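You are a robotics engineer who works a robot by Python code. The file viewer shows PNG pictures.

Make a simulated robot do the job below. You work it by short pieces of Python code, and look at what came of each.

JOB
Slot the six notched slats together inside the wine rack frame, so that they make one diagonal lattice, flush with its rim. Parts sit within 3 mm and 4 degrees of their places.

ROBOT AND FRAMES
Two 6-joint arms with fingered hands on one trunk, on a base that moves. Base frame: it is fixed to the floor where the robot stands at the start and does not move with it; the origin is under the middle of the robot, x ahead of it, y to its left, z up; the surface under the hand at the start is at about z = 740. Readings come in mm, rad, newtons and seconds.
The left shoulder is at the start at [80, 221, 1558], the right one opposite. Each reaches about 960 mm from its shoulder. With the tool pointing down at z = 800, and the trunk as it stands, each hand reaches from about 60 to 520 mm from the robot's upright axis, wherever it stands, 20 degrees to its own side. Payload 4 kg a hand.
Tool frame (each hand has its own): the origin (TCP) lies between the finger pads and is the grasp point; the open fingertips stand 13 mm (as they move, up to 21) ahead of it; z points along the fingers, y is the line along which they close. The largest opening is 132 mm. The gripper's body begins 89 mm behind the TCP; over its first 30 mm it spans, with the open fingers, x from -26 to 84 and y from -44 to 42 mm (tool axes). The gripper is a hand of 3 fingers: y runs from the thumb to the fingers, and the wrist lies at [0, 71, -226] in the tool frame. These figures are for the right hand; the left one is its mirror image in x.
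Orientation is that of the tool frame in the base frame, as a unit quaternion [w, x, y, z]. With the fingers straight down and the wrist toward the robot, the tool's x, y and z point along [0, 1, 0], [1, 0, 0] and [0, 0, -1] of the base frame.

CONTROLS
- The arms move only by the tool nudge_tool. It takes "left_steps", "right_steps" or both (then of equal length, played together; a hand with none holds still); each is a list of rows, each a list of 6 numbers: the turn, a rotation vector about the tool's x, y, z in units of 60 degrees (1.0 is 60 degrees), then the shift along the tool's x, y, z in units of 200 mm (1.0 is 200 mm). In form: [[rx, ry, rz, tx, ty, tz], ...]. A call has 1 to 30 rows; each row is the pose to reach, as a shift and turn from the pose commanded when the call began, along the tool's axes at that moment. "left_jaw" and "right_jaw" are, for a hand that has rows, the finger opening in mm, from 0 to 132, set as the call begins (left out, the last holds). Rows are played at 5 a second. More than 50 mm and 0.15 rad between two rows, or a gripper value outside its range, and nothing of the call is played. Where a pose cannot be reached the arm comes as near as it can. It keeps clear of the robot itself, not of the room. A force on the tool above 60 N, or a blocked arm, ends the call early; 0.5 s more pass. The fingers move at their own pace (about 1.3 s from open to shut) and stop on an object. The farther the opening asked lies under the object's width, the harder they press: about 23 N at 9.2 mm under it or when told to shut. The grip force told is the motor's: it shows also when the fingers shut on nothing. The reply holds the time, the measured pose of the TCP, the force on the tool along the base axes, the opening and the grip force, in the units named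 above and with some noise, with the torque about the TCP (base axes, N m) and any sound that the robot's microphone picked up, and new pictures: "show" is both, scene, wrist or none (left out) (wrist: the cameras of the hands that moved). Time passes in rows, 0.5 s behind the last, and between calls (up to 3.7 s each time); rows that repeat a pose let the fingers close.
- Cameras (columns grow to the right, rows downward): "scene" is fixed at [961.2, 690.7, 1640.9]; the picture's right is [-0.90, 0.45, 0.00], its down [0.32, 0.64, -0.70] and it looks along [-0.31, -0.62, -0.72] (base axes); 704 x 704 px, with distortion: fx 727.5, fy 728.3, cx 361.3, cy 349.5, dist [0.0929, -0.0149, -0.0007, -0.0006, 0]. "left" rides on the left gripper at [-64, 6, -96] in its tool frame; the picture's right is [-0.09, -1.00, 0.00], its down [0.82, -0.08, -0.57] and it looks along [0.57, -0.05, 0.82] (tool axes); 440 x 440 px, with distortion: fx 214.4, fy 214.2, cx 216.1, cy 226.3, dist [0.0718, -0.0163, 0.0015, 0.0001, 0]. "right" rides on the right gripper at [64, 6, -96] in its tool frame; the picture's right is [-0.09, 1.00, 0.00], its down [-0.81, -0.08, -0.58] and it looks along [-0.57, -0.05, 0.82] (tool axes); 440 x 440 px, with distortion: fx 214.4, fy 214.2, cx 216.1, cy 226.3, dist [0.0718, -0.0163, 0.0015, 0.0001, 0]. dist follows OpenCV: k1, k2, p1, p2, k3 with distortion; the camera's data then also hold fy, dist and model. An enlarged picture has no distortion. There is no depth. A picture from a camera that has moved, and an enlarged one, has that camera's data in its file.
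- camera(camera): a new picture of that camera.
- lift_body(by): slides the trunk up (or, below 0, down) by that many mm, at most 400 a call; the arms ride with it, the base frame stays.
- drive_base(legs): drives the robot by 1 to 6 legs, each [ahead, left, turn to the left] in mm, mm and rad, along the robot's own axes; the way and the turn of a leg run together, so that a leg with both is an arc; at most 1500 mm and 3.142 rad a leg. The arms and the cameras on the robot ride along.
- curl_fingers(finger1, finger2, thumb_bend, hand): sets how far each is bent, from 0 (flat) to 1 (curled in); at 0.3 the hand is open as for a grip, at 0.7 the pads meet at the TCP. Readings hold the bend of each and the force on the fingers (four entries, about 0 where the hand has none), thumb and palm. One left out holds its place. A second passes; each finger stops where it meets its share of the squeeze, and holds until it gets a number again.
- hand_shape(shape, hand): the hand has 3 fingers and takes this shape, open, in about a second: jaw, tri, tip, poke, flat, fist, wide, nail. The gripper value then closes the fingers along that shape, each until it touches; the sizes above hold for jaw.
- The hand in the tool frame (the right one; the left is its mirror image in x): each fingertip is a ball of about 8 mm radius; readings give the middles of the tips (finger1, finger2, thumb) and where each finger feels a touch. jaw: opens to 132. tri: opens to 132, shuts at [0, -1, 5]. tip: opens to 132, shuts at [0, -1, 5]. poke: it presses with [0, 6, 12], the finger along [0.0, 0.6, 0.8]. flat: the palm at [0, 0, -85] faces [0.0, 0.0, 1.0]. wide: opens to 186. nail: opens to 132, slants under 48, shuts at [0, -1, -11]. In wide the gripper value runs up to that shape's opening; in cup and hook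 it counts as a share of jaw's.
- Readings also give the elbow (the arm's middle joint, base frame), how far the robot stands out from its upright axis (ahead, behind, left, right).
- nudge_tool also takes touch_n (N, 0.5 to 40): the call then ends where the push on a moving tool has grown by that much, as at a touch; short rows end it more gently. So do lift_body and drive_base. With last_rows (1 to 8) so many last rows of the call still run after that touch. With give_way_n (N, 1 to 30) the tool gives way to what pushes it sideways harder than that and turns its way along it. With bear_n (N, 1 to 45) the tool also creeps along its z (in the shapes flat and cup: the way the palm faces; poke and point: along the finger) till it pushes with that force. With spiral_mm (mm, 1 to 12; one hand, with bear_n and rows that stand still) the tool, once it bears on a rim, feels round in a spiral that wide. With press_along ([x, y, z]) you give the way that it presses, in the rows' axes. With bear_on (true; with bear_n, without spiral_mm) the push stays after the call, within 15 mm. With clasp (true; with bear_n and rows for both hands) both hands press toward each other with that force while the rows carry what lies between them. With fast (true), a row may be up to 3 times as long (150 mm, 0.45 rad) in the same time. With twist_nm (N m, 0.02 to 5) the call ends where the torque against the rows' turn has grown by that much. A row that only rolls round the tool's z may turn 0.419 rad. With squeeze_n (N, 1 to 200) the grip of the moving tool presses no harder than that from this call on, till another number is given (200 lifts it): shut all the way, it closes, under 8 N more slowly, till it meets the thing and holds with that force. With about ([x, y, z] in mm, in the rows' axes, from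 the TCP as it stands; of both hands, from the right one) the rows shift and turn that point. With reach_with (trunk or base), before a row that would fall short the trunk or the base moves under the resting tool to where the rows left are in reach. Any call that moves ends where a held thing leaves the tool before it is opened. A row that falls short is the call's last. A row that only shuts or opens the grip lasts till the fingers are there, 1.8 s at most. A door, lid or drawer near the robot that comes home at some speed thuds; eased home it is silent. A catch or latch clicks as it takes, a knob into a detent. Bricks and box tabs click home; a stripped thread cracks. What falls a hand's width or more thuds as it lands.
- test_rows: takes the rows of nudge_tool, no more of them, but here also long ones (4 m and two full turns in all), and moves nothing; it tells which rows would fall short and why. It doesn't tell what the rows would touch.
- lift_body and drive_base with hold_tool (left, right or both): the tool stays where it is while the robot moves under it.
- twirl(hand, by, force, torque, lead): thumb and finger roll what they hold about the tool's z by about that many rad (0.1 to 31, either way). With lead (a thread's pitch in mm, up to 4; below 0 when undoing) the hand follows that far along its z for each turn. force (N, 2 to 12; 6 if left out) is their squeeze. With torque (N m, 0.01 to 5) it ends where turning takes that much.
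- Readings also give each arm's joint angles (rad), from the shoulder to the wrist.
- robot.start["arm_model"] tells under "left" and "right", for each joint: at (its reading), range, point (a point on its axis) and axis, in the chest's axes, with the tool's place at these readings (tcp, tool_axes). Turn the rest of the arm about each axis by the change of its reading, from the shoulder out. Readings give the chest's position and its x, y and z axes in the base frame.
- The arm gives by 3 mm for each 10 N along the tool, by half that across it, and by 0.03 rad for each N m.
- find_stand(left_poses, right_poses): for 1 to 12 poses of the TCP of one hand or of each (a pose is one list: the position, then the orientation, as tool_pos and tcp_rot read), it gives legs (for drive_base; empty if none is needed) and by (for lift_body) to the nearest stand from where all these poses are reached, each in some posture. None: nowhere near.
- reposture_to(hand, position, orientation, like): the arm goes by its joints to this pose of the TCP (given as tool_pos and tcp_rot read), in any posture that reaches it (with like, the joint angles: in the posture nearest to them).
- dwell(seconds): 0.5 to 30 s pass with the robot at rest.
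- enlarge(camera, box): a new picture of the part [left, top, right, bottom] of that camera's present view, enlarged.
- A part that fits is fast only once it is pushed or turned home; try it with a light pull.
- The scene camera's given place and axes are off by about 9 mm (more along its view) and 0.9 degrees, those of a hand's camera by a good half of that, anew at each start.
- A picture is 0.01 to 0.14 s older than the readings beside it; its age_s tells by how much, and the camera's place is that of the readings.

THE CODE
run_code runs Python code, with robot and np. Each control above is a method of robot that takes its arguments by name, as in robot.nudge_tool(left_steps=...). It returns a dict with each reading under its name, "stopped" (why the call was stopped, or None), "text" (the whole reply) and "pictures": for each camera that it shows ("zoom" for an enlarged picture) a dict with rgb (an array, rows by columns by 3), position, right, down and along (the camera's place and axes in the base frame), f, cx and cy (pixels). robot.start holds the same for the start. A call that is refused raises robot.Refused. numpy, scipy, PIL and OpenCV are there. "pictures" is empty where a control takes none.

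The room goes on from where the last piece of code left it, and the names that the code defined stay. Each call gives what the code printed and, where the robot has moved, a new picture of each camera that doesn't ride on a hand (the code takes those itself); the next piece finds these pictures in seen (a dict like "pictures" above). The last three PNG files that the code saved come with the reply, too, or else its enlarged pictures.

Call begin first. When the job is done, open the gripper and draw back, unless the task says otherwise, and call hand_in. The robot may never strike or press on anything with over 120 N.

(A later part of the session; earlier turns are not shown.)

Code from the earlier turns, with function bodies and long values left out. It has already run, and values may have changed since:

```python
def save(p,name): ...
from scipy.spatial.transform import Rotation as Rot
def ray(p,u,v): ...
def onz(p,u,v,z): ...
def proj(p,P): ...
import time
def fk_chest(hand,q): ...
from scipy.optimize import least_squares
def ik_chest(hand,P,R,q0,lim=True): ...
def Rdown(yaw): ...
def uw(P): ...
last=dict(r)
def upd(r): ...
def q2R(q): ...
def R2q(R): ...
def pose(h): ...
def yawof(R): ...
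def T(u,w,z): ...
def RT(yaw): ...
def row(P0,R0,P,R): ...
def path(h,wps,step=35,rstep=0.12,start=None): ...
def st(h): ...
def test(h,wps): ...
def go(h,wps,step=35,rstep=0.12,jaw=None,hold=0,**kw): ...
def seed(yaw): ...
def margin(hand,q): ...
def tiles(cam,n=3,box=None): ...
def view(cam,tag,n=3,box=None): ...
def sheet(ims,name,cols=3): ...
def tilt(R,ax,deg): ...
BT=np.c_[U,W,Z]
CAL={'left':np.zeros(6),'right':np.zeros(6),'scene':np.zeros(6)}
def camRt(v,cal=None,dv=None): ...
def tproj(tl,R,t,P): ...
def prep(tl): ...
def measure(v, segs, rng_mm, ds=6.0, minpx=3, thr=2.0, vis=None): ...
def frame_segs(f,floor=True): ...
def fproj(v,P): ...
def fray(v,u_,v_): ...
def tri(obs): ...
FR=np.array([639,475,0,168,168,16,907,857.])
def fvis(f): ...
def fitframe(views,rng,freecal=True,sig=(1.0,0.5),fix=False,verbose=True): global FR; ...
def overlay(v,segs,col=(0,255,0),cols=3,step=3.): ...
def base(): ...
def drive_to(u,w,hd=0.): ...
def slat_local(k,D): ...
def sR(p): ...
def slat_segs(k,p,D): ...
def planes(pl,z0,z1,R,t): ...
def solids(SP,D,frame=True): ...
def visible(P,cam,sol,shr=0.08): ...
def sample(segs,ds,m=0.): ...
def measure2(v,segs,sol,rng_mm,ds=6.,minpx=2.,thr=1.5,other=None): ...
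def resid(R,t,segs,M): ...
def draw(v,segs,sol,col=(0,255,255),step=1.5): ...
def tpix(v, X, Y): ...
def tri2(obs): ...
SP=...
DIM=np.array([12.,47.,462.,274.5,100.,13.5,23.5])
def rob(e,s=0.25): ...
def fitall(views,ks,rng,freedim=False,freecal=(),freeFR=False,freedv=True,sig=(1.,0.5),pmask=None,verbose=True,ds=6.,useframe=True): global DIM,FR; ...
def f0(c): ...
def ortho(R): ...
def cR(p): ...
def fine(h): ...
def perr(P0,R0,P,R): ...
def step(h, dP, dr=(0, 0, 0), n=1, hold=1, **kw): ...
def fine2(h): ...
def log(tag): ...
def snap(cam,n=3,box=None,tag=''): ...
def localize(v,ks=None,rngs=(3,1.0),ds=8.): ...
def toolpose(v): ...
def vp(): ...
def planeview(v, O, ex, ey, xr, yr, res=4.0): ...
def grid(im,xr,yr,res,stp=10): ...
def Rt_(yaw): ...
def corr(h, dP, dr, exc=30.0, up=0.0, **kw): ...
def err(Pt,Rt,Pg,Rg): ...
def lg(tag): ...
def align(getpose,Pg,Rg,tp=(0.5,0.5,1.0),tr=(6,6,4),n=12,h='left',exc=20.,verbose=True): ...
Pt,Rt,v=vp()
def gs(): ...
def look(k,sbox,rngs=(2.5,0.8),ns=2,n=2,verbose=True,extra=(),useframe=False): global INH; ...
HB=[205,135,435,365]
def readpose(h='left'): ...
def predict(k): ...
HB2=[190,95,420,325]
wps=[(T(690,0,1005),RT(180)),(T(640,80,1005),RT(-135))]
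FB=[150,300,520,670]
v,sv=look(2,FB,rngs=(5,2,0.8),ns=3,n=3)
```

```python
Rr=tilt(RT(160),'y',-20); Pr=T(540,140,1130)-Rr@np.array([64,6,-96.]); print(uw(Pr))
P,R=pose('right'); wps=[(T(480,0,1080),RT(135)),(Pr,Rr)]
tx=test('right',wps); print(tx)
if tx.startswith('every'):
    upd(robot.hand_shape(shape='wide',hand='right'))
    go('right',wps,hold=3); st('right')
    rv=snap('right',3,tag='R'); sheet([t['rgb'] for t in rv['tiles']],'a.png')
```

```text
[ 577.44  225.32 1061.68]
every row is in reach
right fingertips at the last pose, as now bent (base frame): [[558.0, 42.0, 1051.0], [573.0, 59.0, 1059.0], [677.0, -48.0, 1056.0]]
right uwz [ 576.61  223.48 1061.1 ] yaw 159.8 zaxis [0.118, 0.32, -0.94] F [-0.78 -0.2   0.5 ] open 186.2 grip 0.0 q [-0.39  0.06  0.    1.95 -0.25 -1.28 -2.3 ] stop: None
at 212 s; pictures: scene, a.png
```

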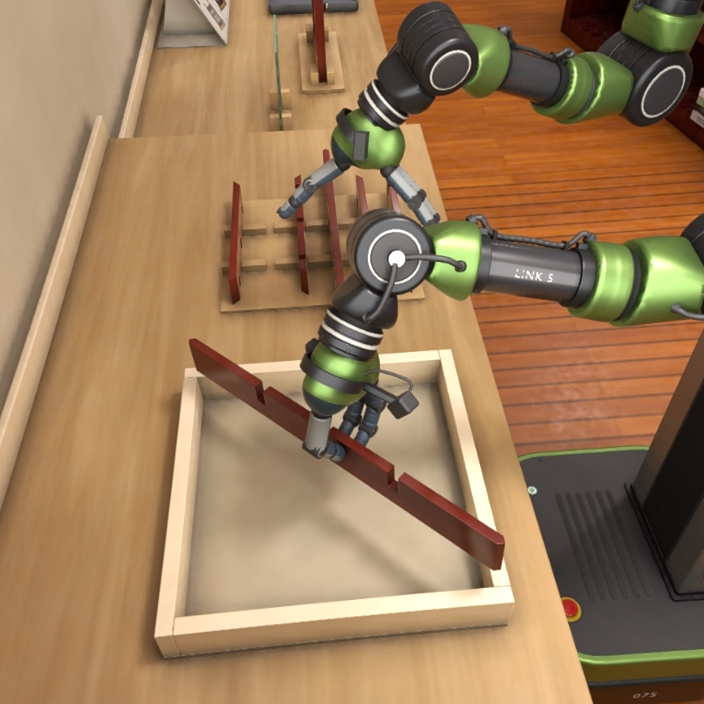

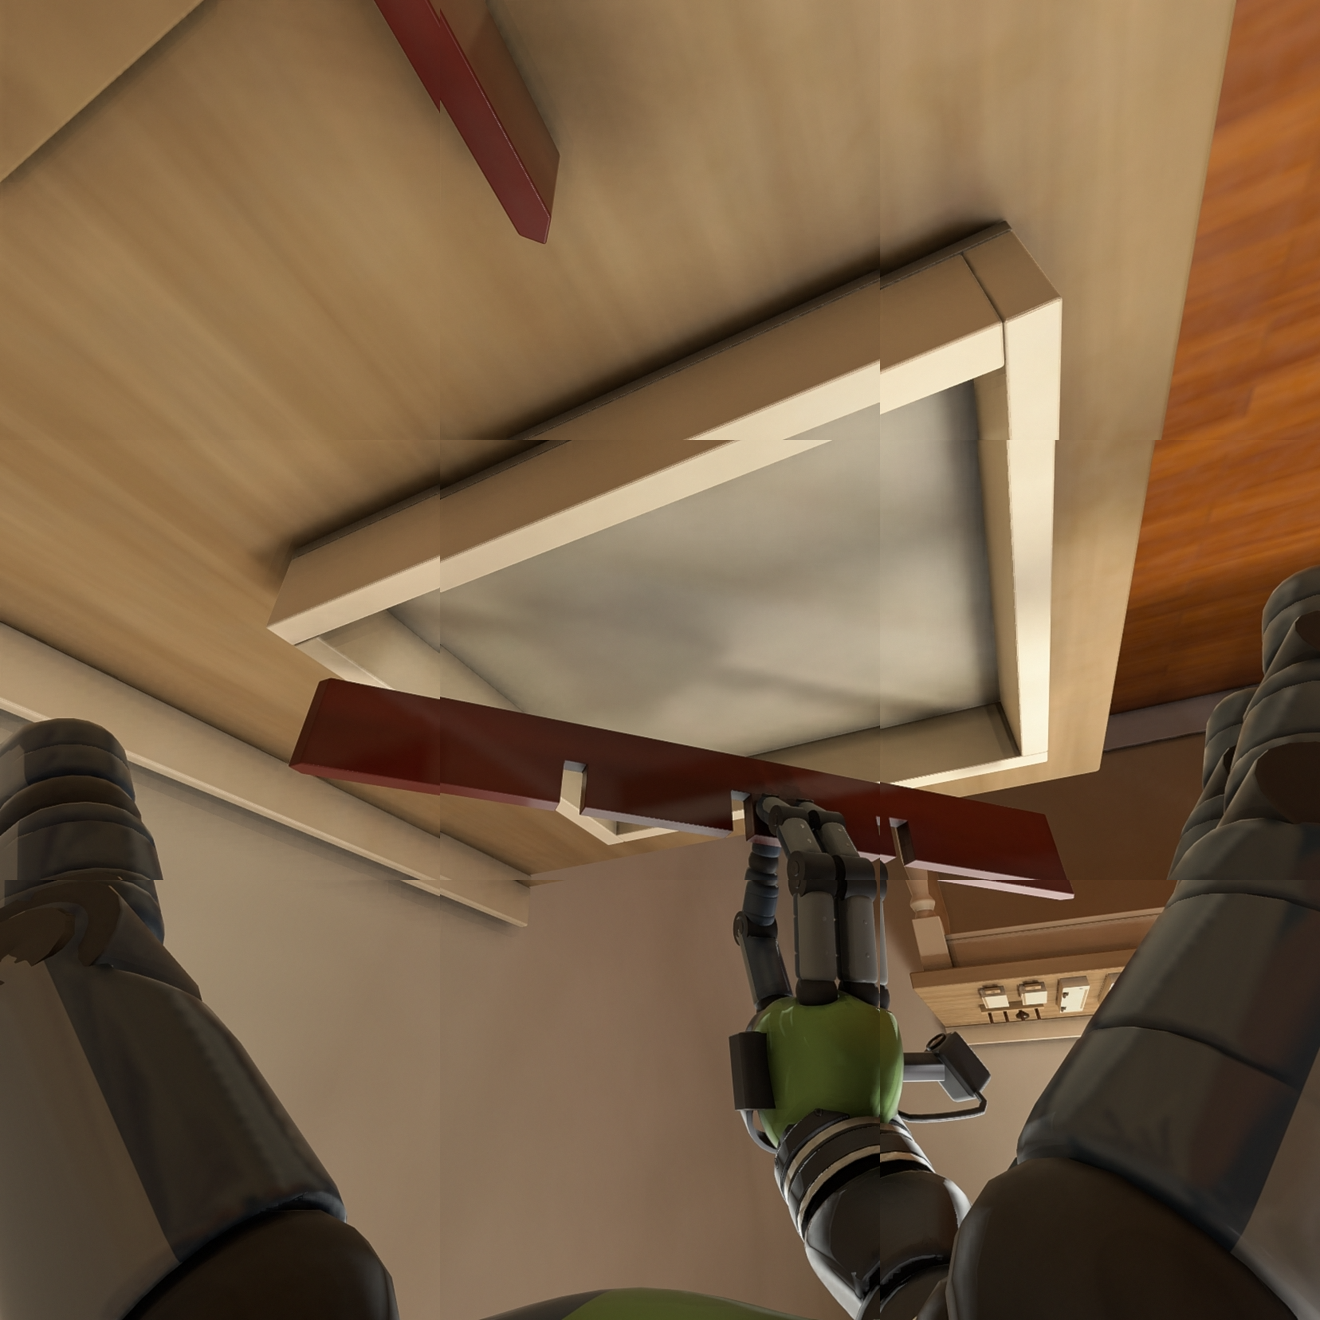

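```python
rv['dv']=np.zeros(6)
pts=[((1060,298),(-183,-183)),((268,628),(183,-183)),((611,843),(183,183)),((1047,760),(-183,183))]
def f0(c):
    R,t=camRt(rv,c); out=[]
    for (X,Y),(a,b) in pts:
        tl=rv['tiles'][int(Y//440)*3+int(X//440)]; out.append((tproj(tl,R,t,np.array([FR[0]+a,FR[1]+b,FR[6]]))[0][0]-[X%440,Y%440]))
    return np.r_[np.concatenate(out),c/np.array([15,15,15,8,8,8])]
s=least_squares(f0,np.zeros(6)); CAL['right']=s.x; print(s.x,s.fun)
RB=[78,62,374,304]
def obs(ks,rngs=(1.5,0.7),verbose=True,left=True,pmask=None,ns=3):
    global OV
    t0=time.time()
    OV=[snap('scene',ns,FB,'S'),snap('right',4,[78,62,374,284 if max(SP[k][2] for k in ks)<935 else 358],'R')]+([snap('left',2,None,'L')] if left else [])
    t1=time.time()
    for v in OV[1:]: localize(v,ks=[j for j in SP if j not in ks] or [1],rngs=(3,))
    for rg in rngs: fitall(OV,list(ks),rg,freedv=True,sig=(2.,1.5),verbose=verbose and rg==rngs[-1],pmask=pmask,ds=5)
    if verbose: print('time',round(t1-t0),round(time.time()-t1))
obs([2],rngs=(3,1.5,0.7))
obs([2],rngs=(1.5,0.7),left=False)
sheet(draw(OV[1],np.vstack([slat_segs(2,SP[2],DIM),frame_segs(FR,False)]),solids(SP,DIM)),'a.png',4)
```

```text
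[ -7.98 -13.57  -2.49   1.7   -3.52  -8.17] [-0.04  0.22  0.21 -0.17 -1.32  0.54  0.85 -0.74 -0.53 -0.9  -0.17  0.21 -0.44 -1.02]
2 [639.66 478.42 993.   134.65  -2.47   0.46]
S 325 262 mad 0.05 0.08 dv [ 0.  0. -0. -0.  0. -0.]
R 279 194 mad 0.08 0.20 dv [-1.55  0.37  1.77  0.87  1.71 -0.74]
L 122 91 mad 0.08 0.21 dv [ 0.21 -1.07 -0.32 -0.32 -0.49  0.26]
time 17 11
2 [639.66 478.41 993.   134.65  -2.46   0.46]
S 324 263 mad 0.05 0.08 dv [ 0.  0. -0. -0.  0. -0.]
R 278 194 mad 0.08 0.19 dv [-1.6   0.33  1.81  0.87  1.71 -0.73]
time 17 3
at 212 s; pictures: a.png
```

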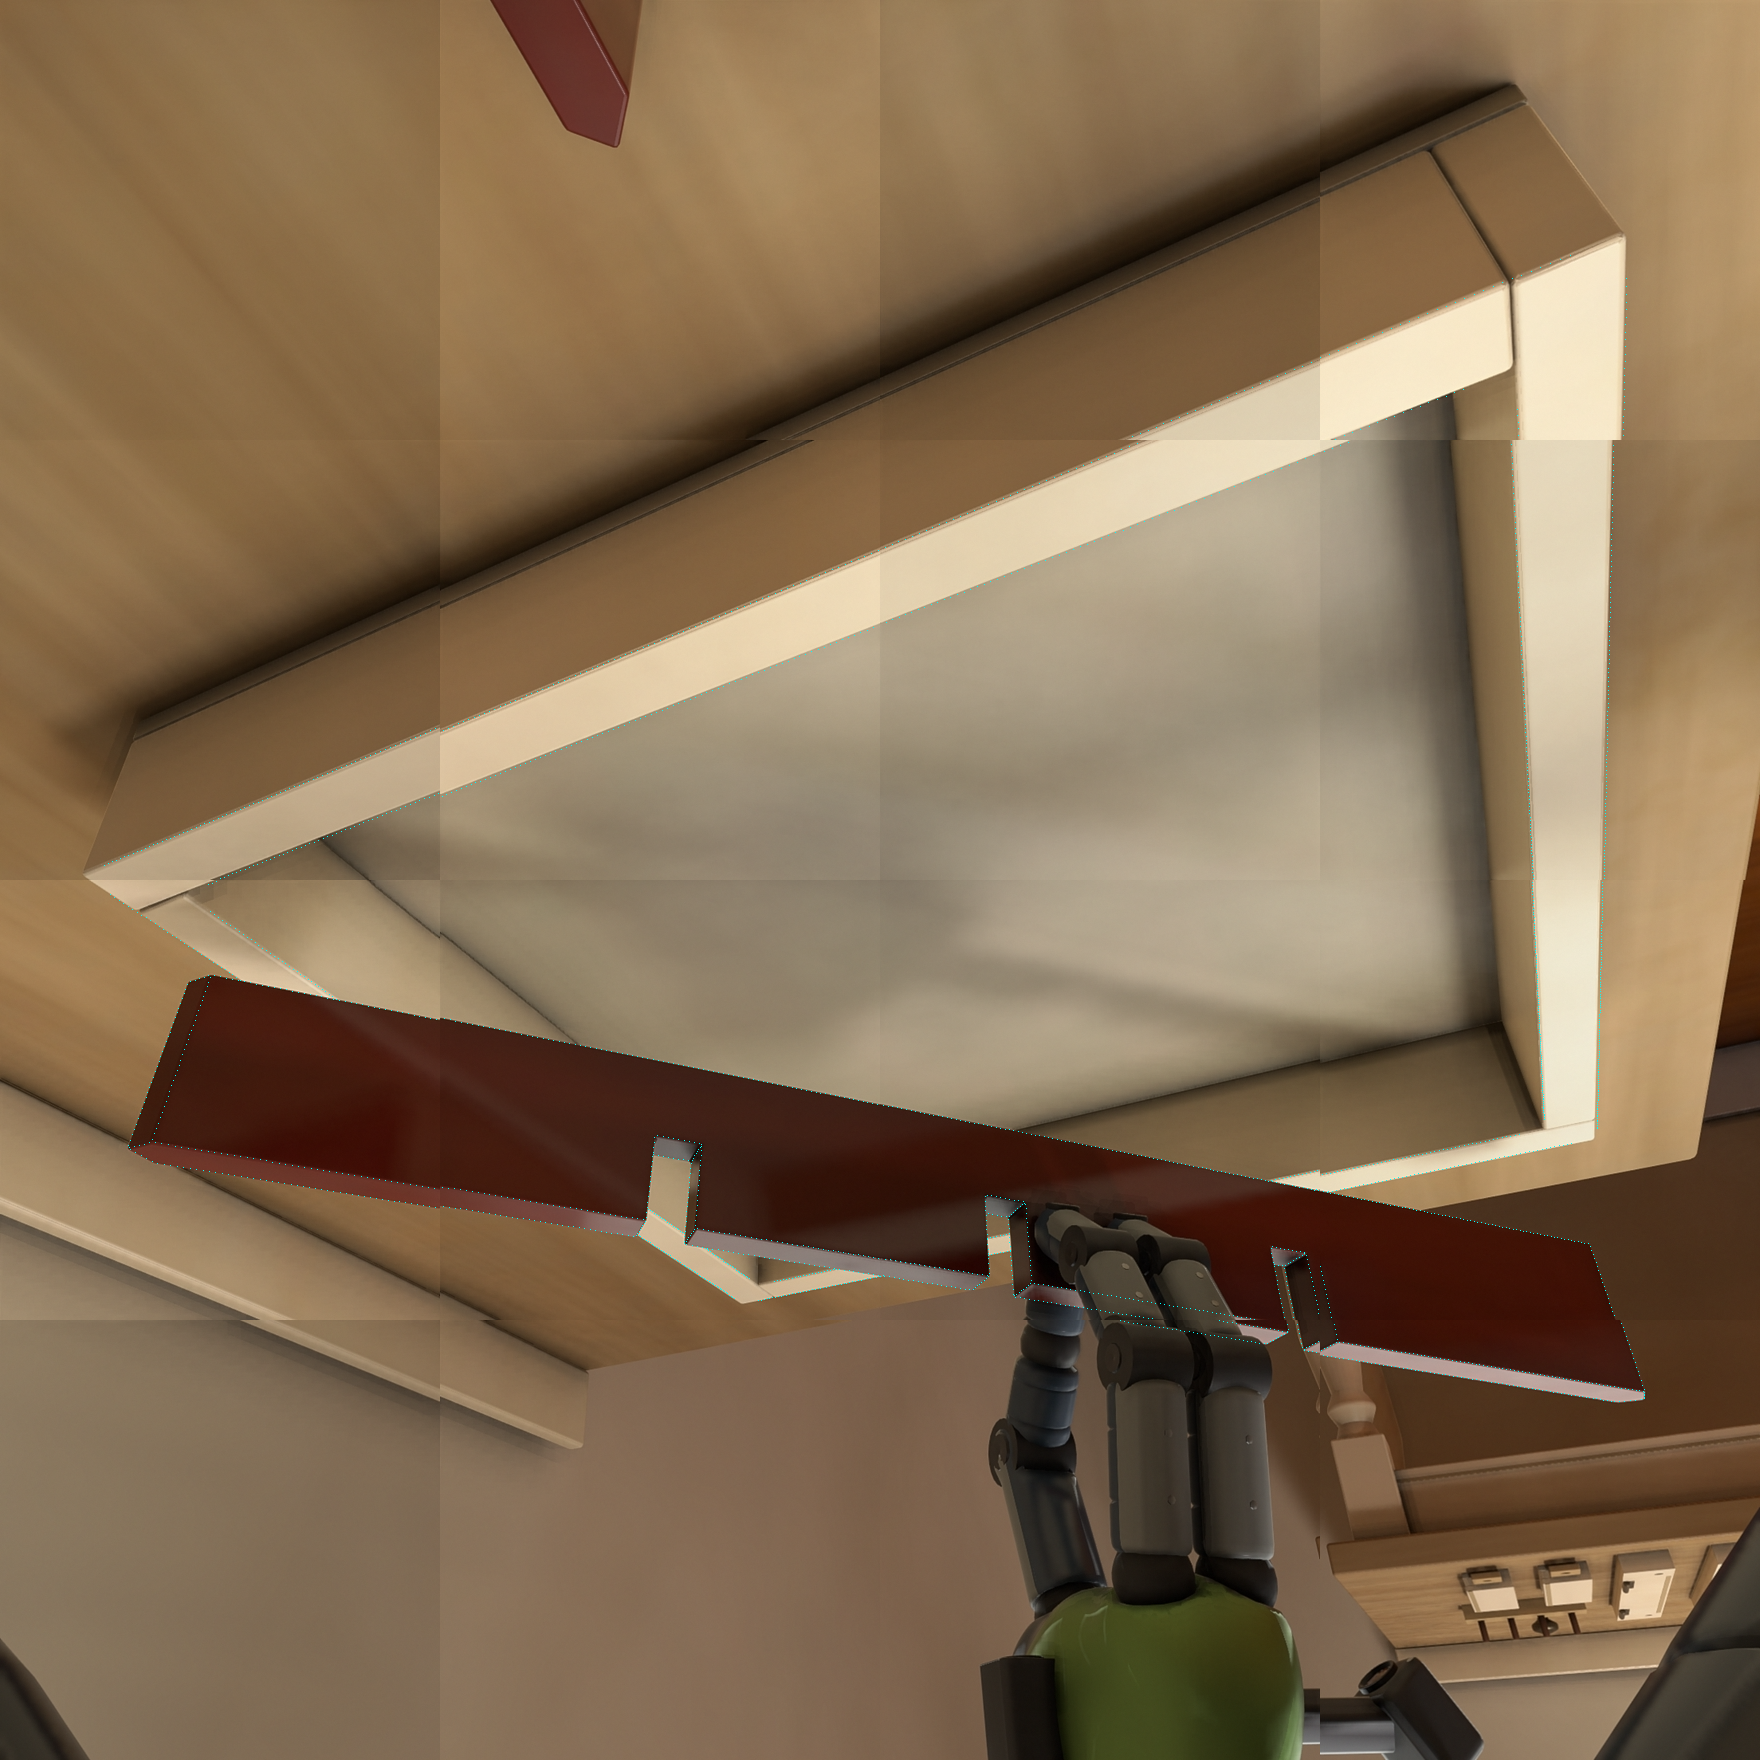

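```python
ZT=FR[6]+0.1   # top of a seated slat (as the edge fit sees it)
def LAT():
    return Rot.from_euler('z',135+FR[2],degrees=True).as_matrix()   # X along the lower slats, Y toward the near corner
def goal(X,Y,yaw,h): return np.array([FR[0],FR[1],ZT+h])+LAT()@np.array([X,Y,0.]), Rot.from_euler('z',135+FR[2]+yaw,degrees=True).as_matrix()
def serr(k,G):
    # error of the slat's bottom middle, in lattice axes (goal - is), mm and mrad
    Rs=sR(SP[k]); b=np.array([0,0,-49.3]); Ps=SP[k][:3]+Rs@b; Pg=G[0]+G[1]@b
    return LAT().T@(Pg-Ps), LAT().T@Rot.from_matrix(G[1]@Rs.T).as_rotvec()*1e3, Ps
def moved(k,dP,dr,Pt):
    Rd=Rot.from_rotvec(np.array(dr)*1e-3).as_matrix()
    SP[k]=np.r_[Pt+dP+Rd@(SP[k][:3]-Pt),Rot.from_matrix(Rd@sR(SP[k])).as_euler('ZYX',degrees=True)]
def smove(k,e,er=None,exc=20.,Ps=None,n=None,hold=2,**kw):
    Pt=uw(np.array(last['left_tool_pos'])); e=LAT()@np.array(e,float)
    if er is None:
        r=step('left',e,n=n or int(np.linalg.norm(e)/8)+1,hold=hold,**kw)
        moved(k,e if not r['stopped'] else uw(np.array(last['left_tool_pos']))-Pt,np.zeros(3),Pt)
    else:
        er=LAT()@np.array(er,float); dP=e-np.cross(er*1e-3,Ps-Pt); r=corr('left',dP,er,exc=exc,**kw); moved(k,dP,er,Pt)
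    return r
def salign(k,G,tp=(0.3,0.3,1.),tr=(10,6,2),n=8,rot=True,first=True,gain=1.,exc=20.,rngs=(2.5,0.7),**kw):
    for i in range(n+1):
        if i or first: obs([k],rngs=rngs,verbose=False,left=False)
        e,er,Ps=serr(k,G); print(' ',i,'e',e,'er',er,'F',last.get('left_mean force'),'t',last['clock'])
        okr=(np.abs(er)<tr).all() or not rot; okp=(np.abs(e)<tp).all()
        if okr and okp: return True
        if i==n: return False
        r=smove(k,e*gain,None if okr else er,Ps=Ps,exc=exc,**kw)
        if r['stopped']: return False
G=goal(0,0,0,56)
e,er,Ps=serr(2,G); print(e,er)
smove(2,e+[0,0,15],er,Ps=Ps); 
obs([2],rngs=(4,1.5,0.7),left=False)
salign(2,G,first=False,n=6)
```

```text
[ -5.51   2.13 -30.37] [-7.88 42.97  6.2 ]
2 [640.57 473.25 976.95 135.11  -0.03   0.17]
S 323 267 mad 0.05 0.09 dv [ 0.  0. -0. -0.  0. -0.]
R 325 203 mad 0.08 0.19 dv [-1.4   0.35  1.69  0.91  1.65 -0.81]
time 17 11
  0 e [  0.88  -0.64 -14.27] er [-2.93  0.52 -1.62] F [0.15, -0.07, -1.61] t 214.3
  1 e [-0.83  0.19 -0.45] er [-3.14  0.91 -1.69] F [0.12, 0.25, -1.89] t 215.1
  2 e [-0.67  0.05  0.29] er [-2.92  1.17 -1.71] F [0.2, -0.13, -1.38] t 215.8
  3 e [ 0.57  0.21 -0.26] er [-1.99 -0.3  -2.66] F [-0.06, 0.04, -1.6] t 216.5
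  4 e [-0.07 -0.47 -0.55] er [-2.38  1.13 -4.83] F [-0.04, -0.39, -1.77] t 217.8
  5 e [0.95 0.09 1.13] er [ 0.81 -0.19  4.3 ] F [-0.32, 0.09, -1.88] t 219.1
  6 e [-0.43  0.6  -0.44] er [ 0.47  2.84 -0.74] F [-0.01, -0.21, -1.52] t 220.4
at 220 s; pictures: scene, 1177_zoom.png, 1178_zoom.png, 1179_zoom.png
```

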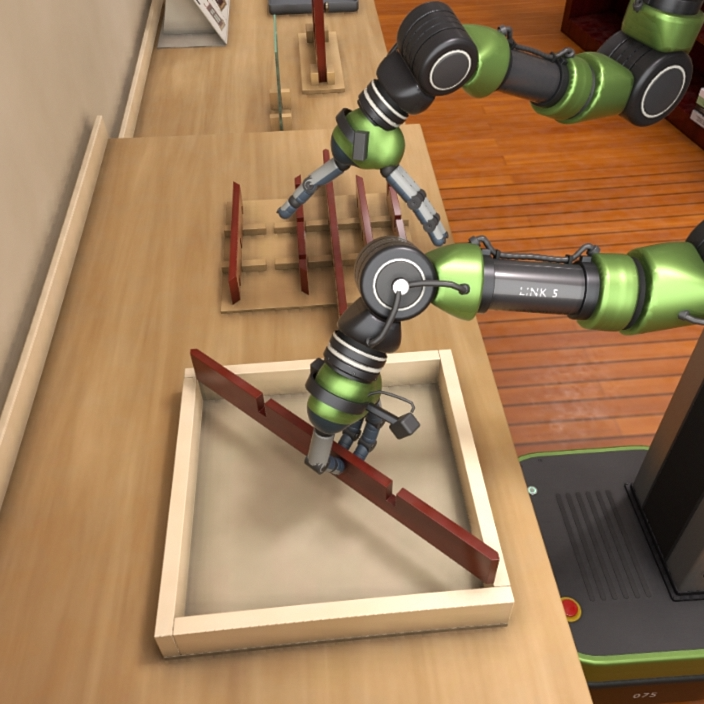

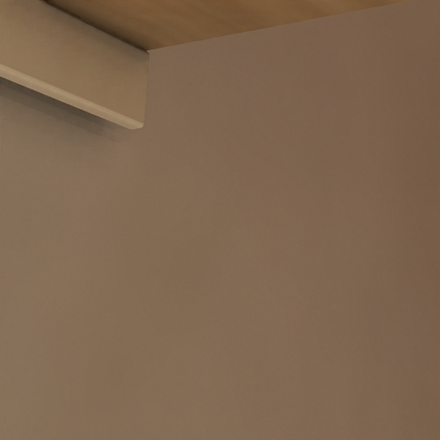

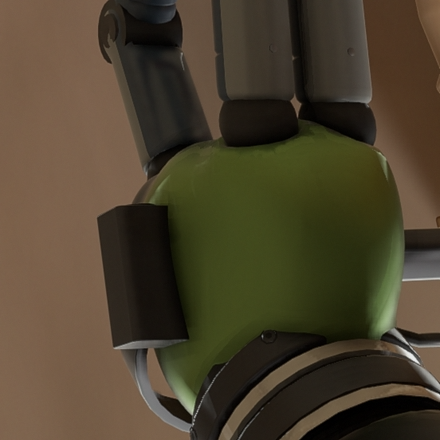

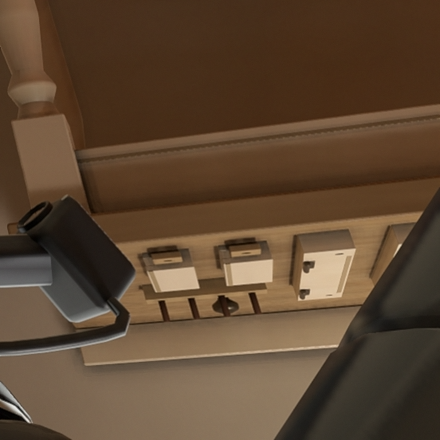

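```python
def shot(box=FB,name='a.png',cam='scene'): save(robot.enlarge(camera=cam,box=box)['pictures']['zoom'],name)
RB=[78,62,374,284]
def obs(ks,rngs=(1.5,0.7),verbose=True,left=False,pmask=None,ns=3):
    global OV
    OV=[snap('scene',ns,FB,'S'),snap('right',4,[78,76,374,298],'R')]+([snap('left',2,None,'L')] if left else [])
    for v in OV[1:]:
        if v['cam']=='right' and 'RDV' in globals(): v['dv']=RDV.copy()
        localize(v,ks=[j for j in SP if j not in ks] or [1],rngs=(3,))
    for rg in rngs: fitall(OV,list(ks),rg,freedv=True,sig=(2.,1.5),verbose=verbose and rg==rngs[-1],pmask=pmask,ds=5)
r=smove(2,(-0.25,0.35,-14),n=7,touch_n=2); gs()
obs([2],rngs=(3,1.5,0.7)); print(serr(2,goal(0,0,0,0))[:2]); shot()
```

```text
open 9.0 grip 19.8 [8.9, 9.0, 0.0, 0.0, 18.0, 0.1] [[-11.9, 11.1, 4.2], [11.7, 10.9, 5.0], [0.1, -11.5, 4.4]] [[-11.0, 5.8, 4.8], [11.9, 6.7, 5.7], [-0.2, -5.8, 4.3]] F [0.53, 0.26, -1.24] [0.04, 0.03, 0.0]
2 [640.44 473.59 949.2  135.07  -0.18  -0.03]
S 328 271 mad 0.06 0.09 dv [-0.  0. -0. -0. -0. -0.]
R 320 230 mad 0.06 0.19 dv [-1.47  0.19  1.56  0.74  1.69 -0.72]
(array([  0.41,  -0.33, -42.52]), array([ 0.48,  3.19, -0.89]))
at 222 s; pictures: scene, a.png
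```

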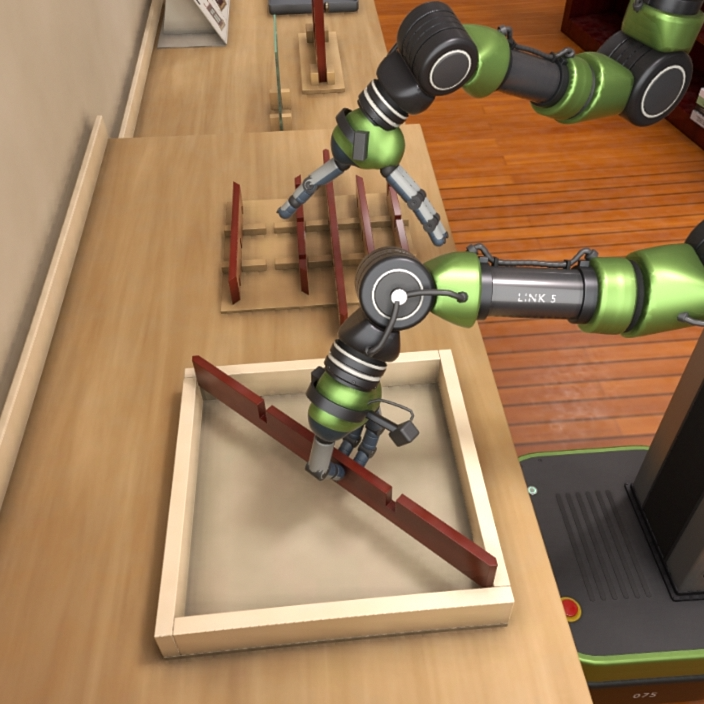

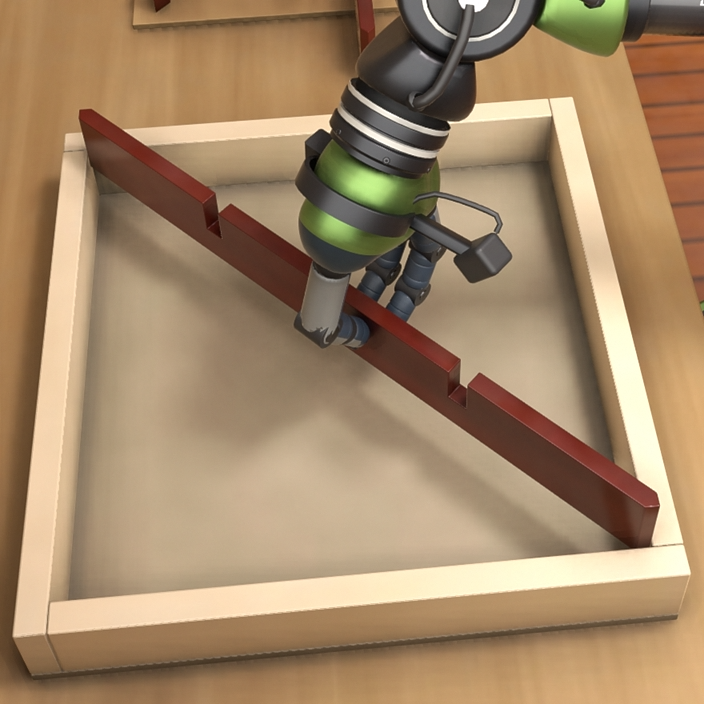

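```python
r=smove(2,(0.1,-0.05,-40),n=14,touch_n=3); gs()
G=goal(0,0,0,1.5)
salign(2,G,tp=(0.3,0.3,0.8),rot=False,n=5,gain=0.6); shot()
```

```text
open 9.4 grip 20.3 [8.7, 9.9, 0.0, 0.0, 18.7, 0.0] [[-11.9, 11.1, 4.2], [12.2, 11.3, 4.6], [-0.7, -11.5, 2.3]] [[-10.6, 6.2, 3.4], [11.4, 6.4, 4.6], [-0.3, -6.3, 3.8]] F [0.6, -0.06, -1.36] [0.05, 0.01, 0.01]
  0 e [ 0.28 -0.31 -0.34] er [12.73  7.93 -0.06] F [0.6, -0.06, -1.36] t 225.8
  1 e [ 0.17  0.09 -0.07] er [13.42  6.78 -0.89] F [0.18, -0.2, -1.11] t 226.5
at 227 s; pictures: scene, a.png
```

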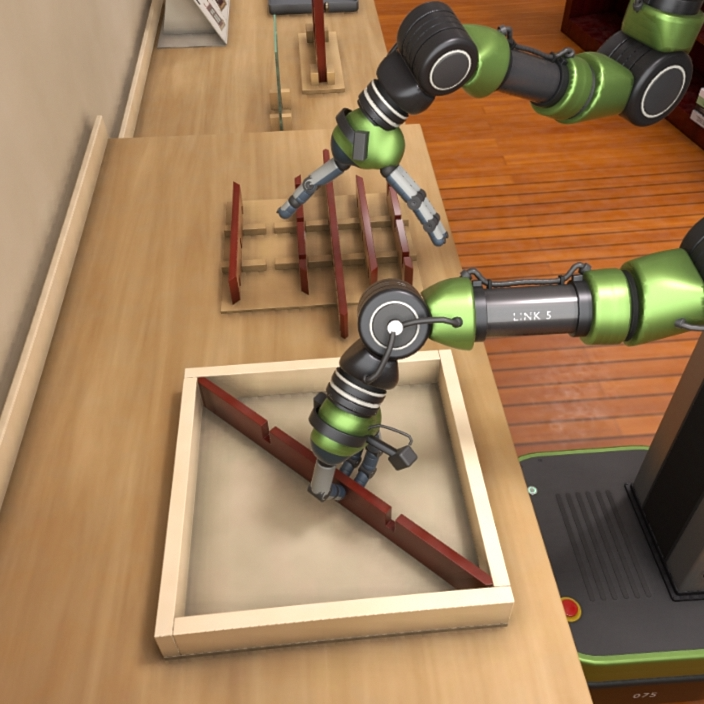

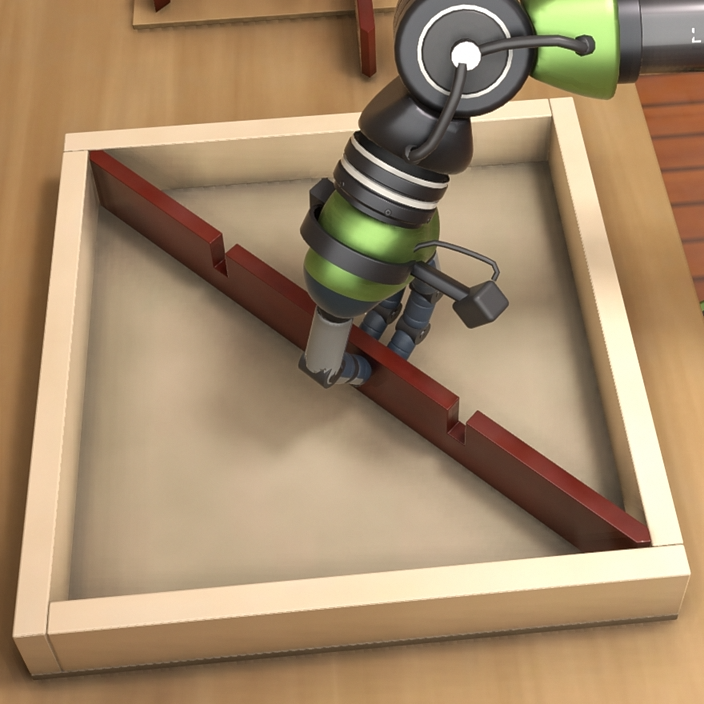

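```python
G=goal(0,0,0,0)
r=smove(2,(0,0,-1.7),n=2,hold=3); gs()
obs([2],verbose=False); print(serr(2,G)[:2])
r=step('left',(0,0,0),hold=8,left_jaw=26); gs()
obs([2],verbose=True); print(serr(2,G)[:2]); shot()
```

```text
open 9.4 grip 20.1 [8.6, 10.1, 0.1, 0.0, 18.8, 0.1] [[-11.9, 11.1, 4.2], [12.2, 11.3, 4.6], [-0.7, -11.5, 2.3]] [[-11.0, 6.1, 4.9], [12.0, 6.4, 4.7], [0.5, -5.9, 3.9]] F [-0.09, -0.39, -1.75] [0.02, -0.02, -0.03]
(array([-0.2 ,  0.41, -0.27]), array([12.48,  0.96,  0.35]))
open 26.8 grip 0.1 [0.0, 0.0, 0.0, 0.0, 0.0, 0.0] [[-12.3, 20.7, 5.1], [11.9, 19.9, 4.6], [0.1, -22.1, 3.6]] [[-11.0, 6.1, 4.9], [12.0, 6.4, 4.7], [0.5, -5.9, 3.9]] F [0.2, -0.07, -0.2] [0.03, 0.03, -0.02]
2 [640.47 474.78 906.85 135.02  -0.05   0.14]
S 304 285 mad 0.08 0.08 dv [ 0.  0. -0. -0.  0. -0.]
R 316 269 mad 0.06 0.16 dv [-1.78 -0.07  1.87  0.66  1.53 -0.58]
(array([-0.29,  0.39, -0.17]), array([-2.43,  0.86, -0.09]))
at 230 s; pictures: scene, a.png
```

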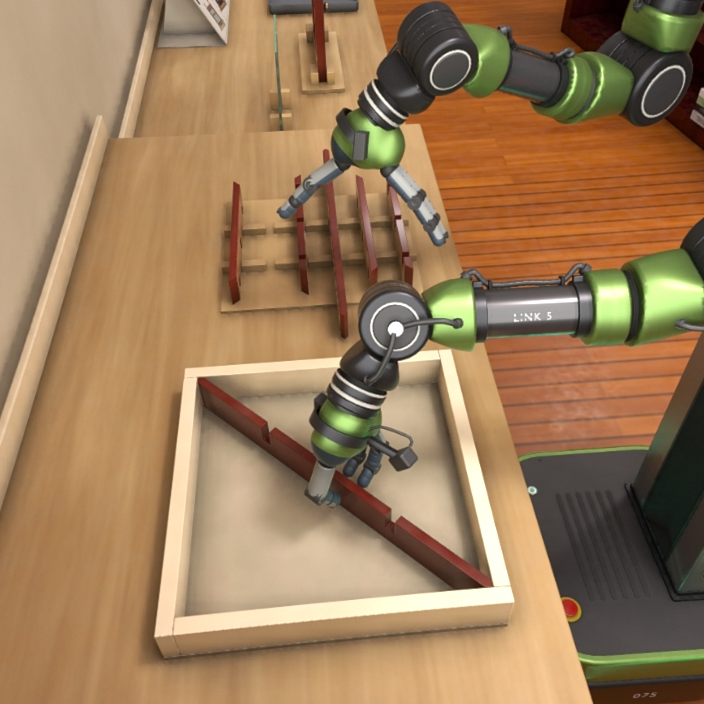

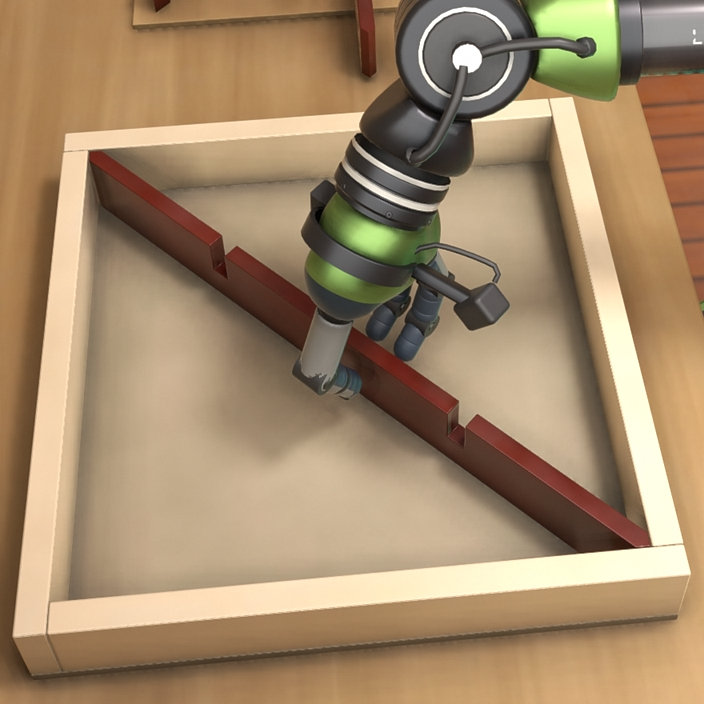

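```python
step('left',(0,0,30),n=4,hold=0); step('left',(0,0,70),n=3,hold=1)
obs([2],verbose=True); print(serr(2,G)[:2])
drive_to(40,-100)
def pick_above(k,yaw,off,via=()):
    Pg=np.array([SP[k][0]+(0.3 if yaw==180 else -0.3),SP[k][1]+off,925.])
    wps=list(via)+[(BT@(Pg+[0,0,40]),RT(yaw)),(BT@(Pg+[0,0,5]),RT(yaw))]
    tx=test('left',wps); print(tx[:200])
    if not tx.startswith('every'): return False
    go('left',wps,step=25,jaw=26,hold=2); st('left')
    return align(vp,Pg,Rt_(yaw),tp=(0.7,0.9,1.5),tr=(7,7,5))
print(pick_above(3,180,24,via=[(T(650,20,1000),RT(-170))]))
shot([210,170,330,290])
```

```text
2 [640.54 474.75 906.85 135.02  -0.07   0.17]
S 357 286 mad 0.08 0.08 dv [ 0.  0. -0. -0.  0. -0.]
R 336 285 mad 0.06 0.14 dv [-1.65  0.1   1.74  0.74  1.47 -0.66]
(array([-0.24,  0.39, -0.17]), array([-3.  ,  1.14, -0.04]))
base (array([  39.38, -103.46]), np.float64(0.0028824660487950515)) None
every row is in reach
left fingertips at the last pose, as now bent (base frame): [[592.0, -233.0, 925.0], [584.0, -256.0, 925.0], [628.0, -260.0, 926.0]]
left uwz [657.47 -13.42 932.1 ] yaw 179.9 zaxis [0.003, 0.005, -1.0] F [-0.14  0.91  0.1 ] open 26.9 grip 0.0 q [-0.28  0.28  0.    1.33 -0.22 -0.93 -2.8 ] stop: None
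  0 [-2.42  1.04 -7.14] [-3.62  4.31 -0.8 ]
  1 [-0.39  0.47  0.01] [-3.01  3.71 -0.99]
True
at 239 s; pictures: scene, a.png
```

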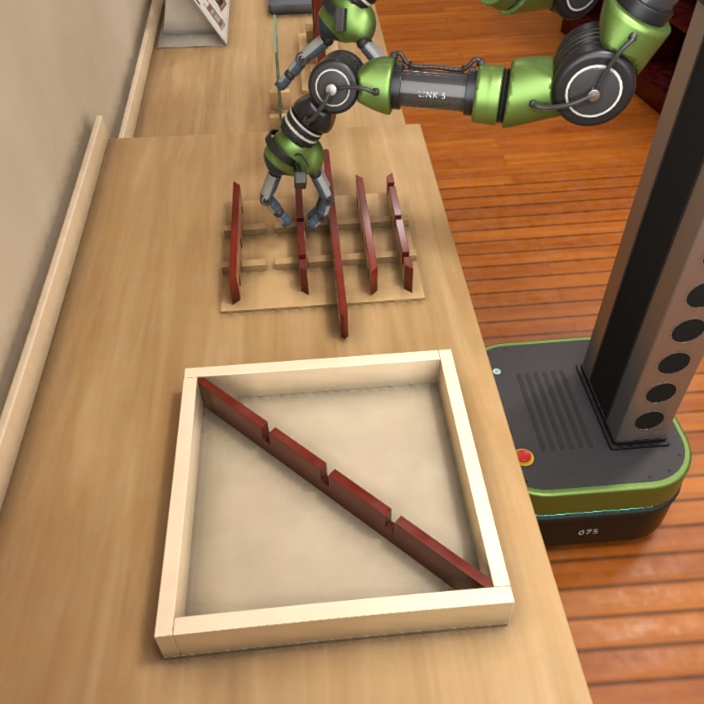

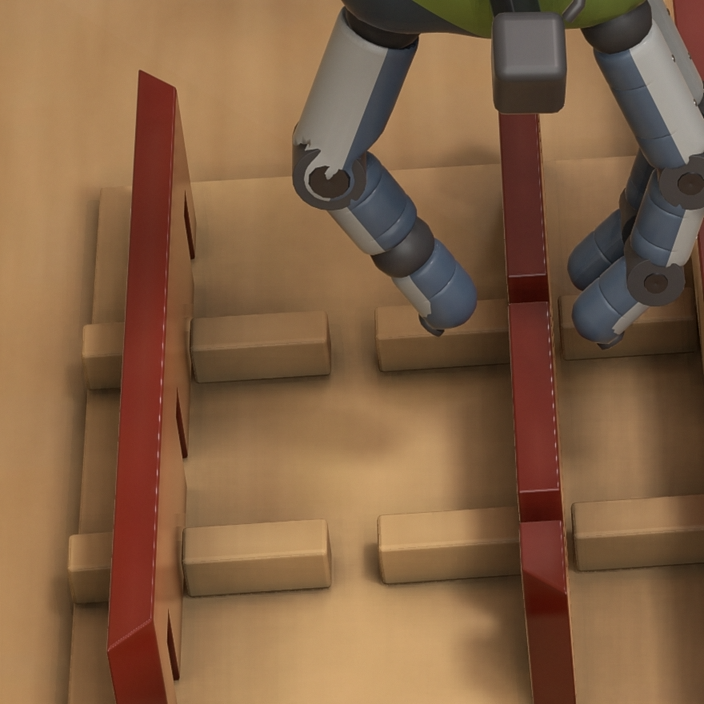

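```python
def grab(k,zt=896.,sq=20):
    Pt,Rt,v=vp(); r=step('left',(0,0,zt-Pt[2]),n=7,touch_n=4,hold=2)
    if r['stopped']: return False
    Pt,Rt,v=vp(); print('at',Pt,'slat',SP[k])
    du=SP[k][0]-Pt[0]
    if abs(du)>0.9: step('left',(du,0,0),hold=2)
    step('left',(0,0,0),hold=9,left_jaw=0,squeeze_n=sq); gs()
    return 7<last['left_opening']<13
if grab(3):
    step('left',(0,0,20),n=5,hold=0,); step('left',(0,0,70),n=5,hold=3); gs(); st('left')
    INH=(np.array([24.5,0.5,-9.3]),Rot.from_euler('ZYX',[180,1,179.5],degrees=True).as_matrix()); predict(3)
    v,sv=look(3,HB2,rngs=(5,2,0.8))
    sheet(draw(v,slat_segs(3,SP[3],DIM),solids(SP,DIM)),'a.png',2)
```

```text
at [655.39 -13.68 894.45] slat [655.93 -36.82 905.19  89.94   0.     0.  ]
open 9.3 grip 19.8 [8.6, 9.9, 0.0, 0.0, 17.7, 0.0] [[-12.1, 11.6, 5.0], [12.0, 12.1, 5.5], [-0.6, -10.9, 2.7]] [[-11.9, 6.9, 4.1], [12.2, 7.0, 4.9], [-0.5, -5.6, 2.6]] F [-0.31, 0.11, 0.03] [0.04, 0.01, -0.04]
open 9.0 grip 20.1 [9.0, 9.4, 0.0, 0.1, 18.4, 0.0] [[-12.1, 11.6, 5.0], [12.0, 12.1, 5.5], [-0.6, -10.9, 2.7]] [[-11.6, 7.5, 4.4], [11.9, 7.6, 5.4], [0.0, -4.7, 4.1]] F [-0.33, 0.41, -0.2] [0.0, -0.03, -0.01]
left uwz [654.42 -13.32 983.5 ] yaw 180.1 zaxis [0.003, 0.005, -1.0] F [-0.03 -0.76 -0.7 ] open 9.0 grip 20.1 q [-0.28  0.27  0.    1.49 -0.2  -1.08 -2.84] stop: None
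3 [653.54 -36.63 994.27  90.08  -1.15  -2.95]
L 87 0 mad 0.05 0.00 dv [-0.94  1.16  0.94 -0.64  0.53  0.08]
S 46 0 mad 0.12 0.00 dv [0. 0. 0. 0. 0. 0.]
tool [655.09 -12.94 983.36] in hand [ 23.63   1.52 -11.02] [179.98   0.9  177.28]
at 247 s; pictures: scene, a.png
```

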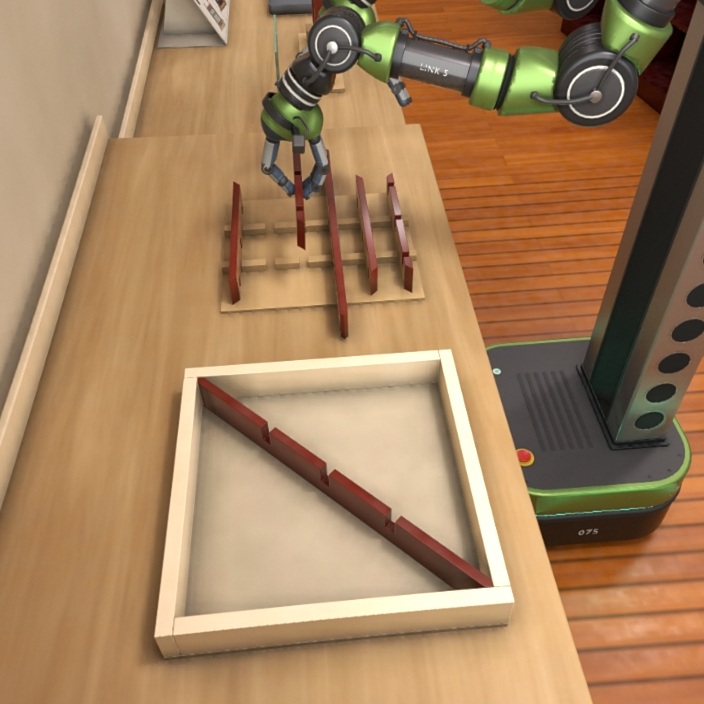

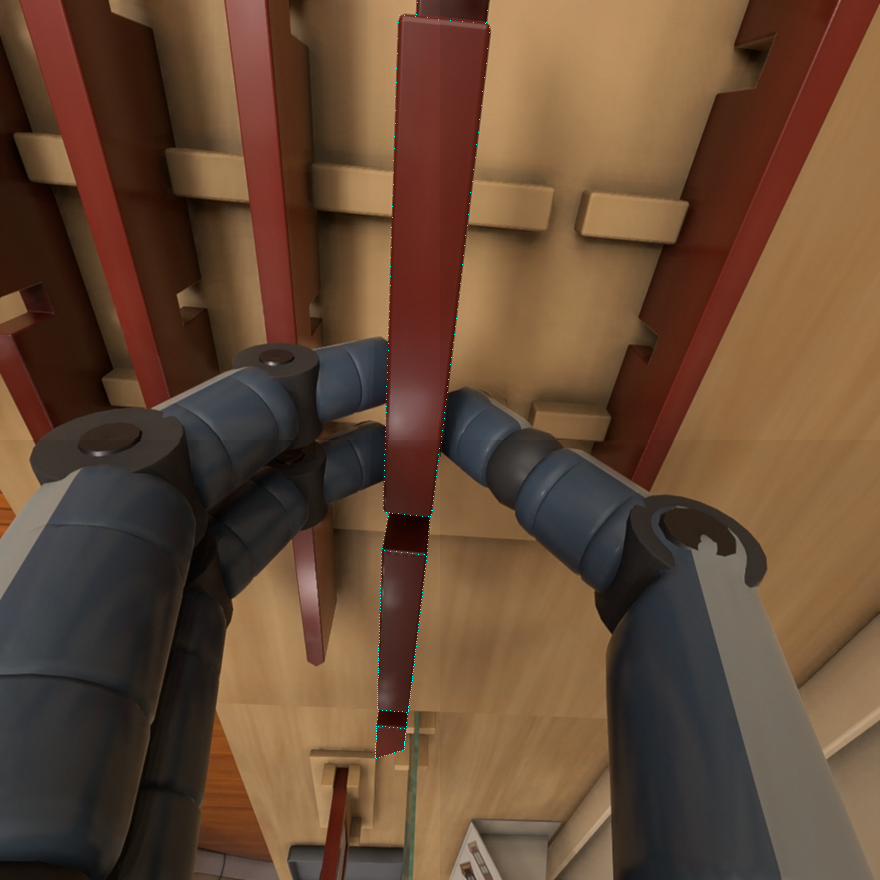

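```python
st('right')
go('left',[(T(640,80,1000),RT(-135))],step=15,rstep=0.06)
drive_to(40,252)
OFF=np.array([0.24,-0.39])
def G_(X,Y,yaw,h): return goal(X+OFF[0],Y+OFF[1],yaw,h)
def carry_to(k,G,step_=15):
    Rt=G[1]@INH[1].T; Pt=G[0]-Rt@INH[0]
    wps=[(BT@Pt,BT@Rt)]; tx=test('left',wps)
    if not tx.startswith('every'): print(tx); return False
    go('left',wps,step=step_,rstep=0.06,hold=3); st('left'); predict(k); return True
carry_to(3,G_(0,-98,0,68))
obs([3],rngs=(5,2.5,0.7),left=True); print(serr(3,G_(0,-98,0,56))[:2]); shot()
```

```text
right uwz [ 573.21 -131.7  1061.1 ] yaw 160.0 zaxis [0.118, 0.32, -0.94] F [-0.63  0.51 -0.9 ] open 186.2 grip 0.1 q [-0.39  0.06  0.    1.95 -0.25 -1.28 -2.3 ] stop: None
base (array([ 39.87, 250.91]), np.float64(0.007882466048795056)) None
left uwz [693.11 562.34 961.5 ] yaw -135.1 zaxis [-0.022, -0.046, -0.999] F [-0.28 -0.11  0.4 ] open 8.9 grip 20.2 q [ 0.1   0.41  0.    1.22 -0.42 -1.13 -2.37] stop: None
3 [709.57 547.51 973.08 135.4    0.42   1.32]
S 236 271 mad 0.08 0.08 dv [-0.  0. -0. -0. -0.  0.]
R 258 214 mad 0.13 0.27 dv [-1.88  0.06  1.48  0.13  0.4  -1.65]
L 94 96 mad 0.08 0.13 dv [ 0.49 -0.04  0.35 -0.99  0.34 -0.87]
(array([ -2.17,   1.28, -10.41]), array([-22.93,  -7.45,  -6.64]))
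at 257 s; pictures: scene, a.png
```

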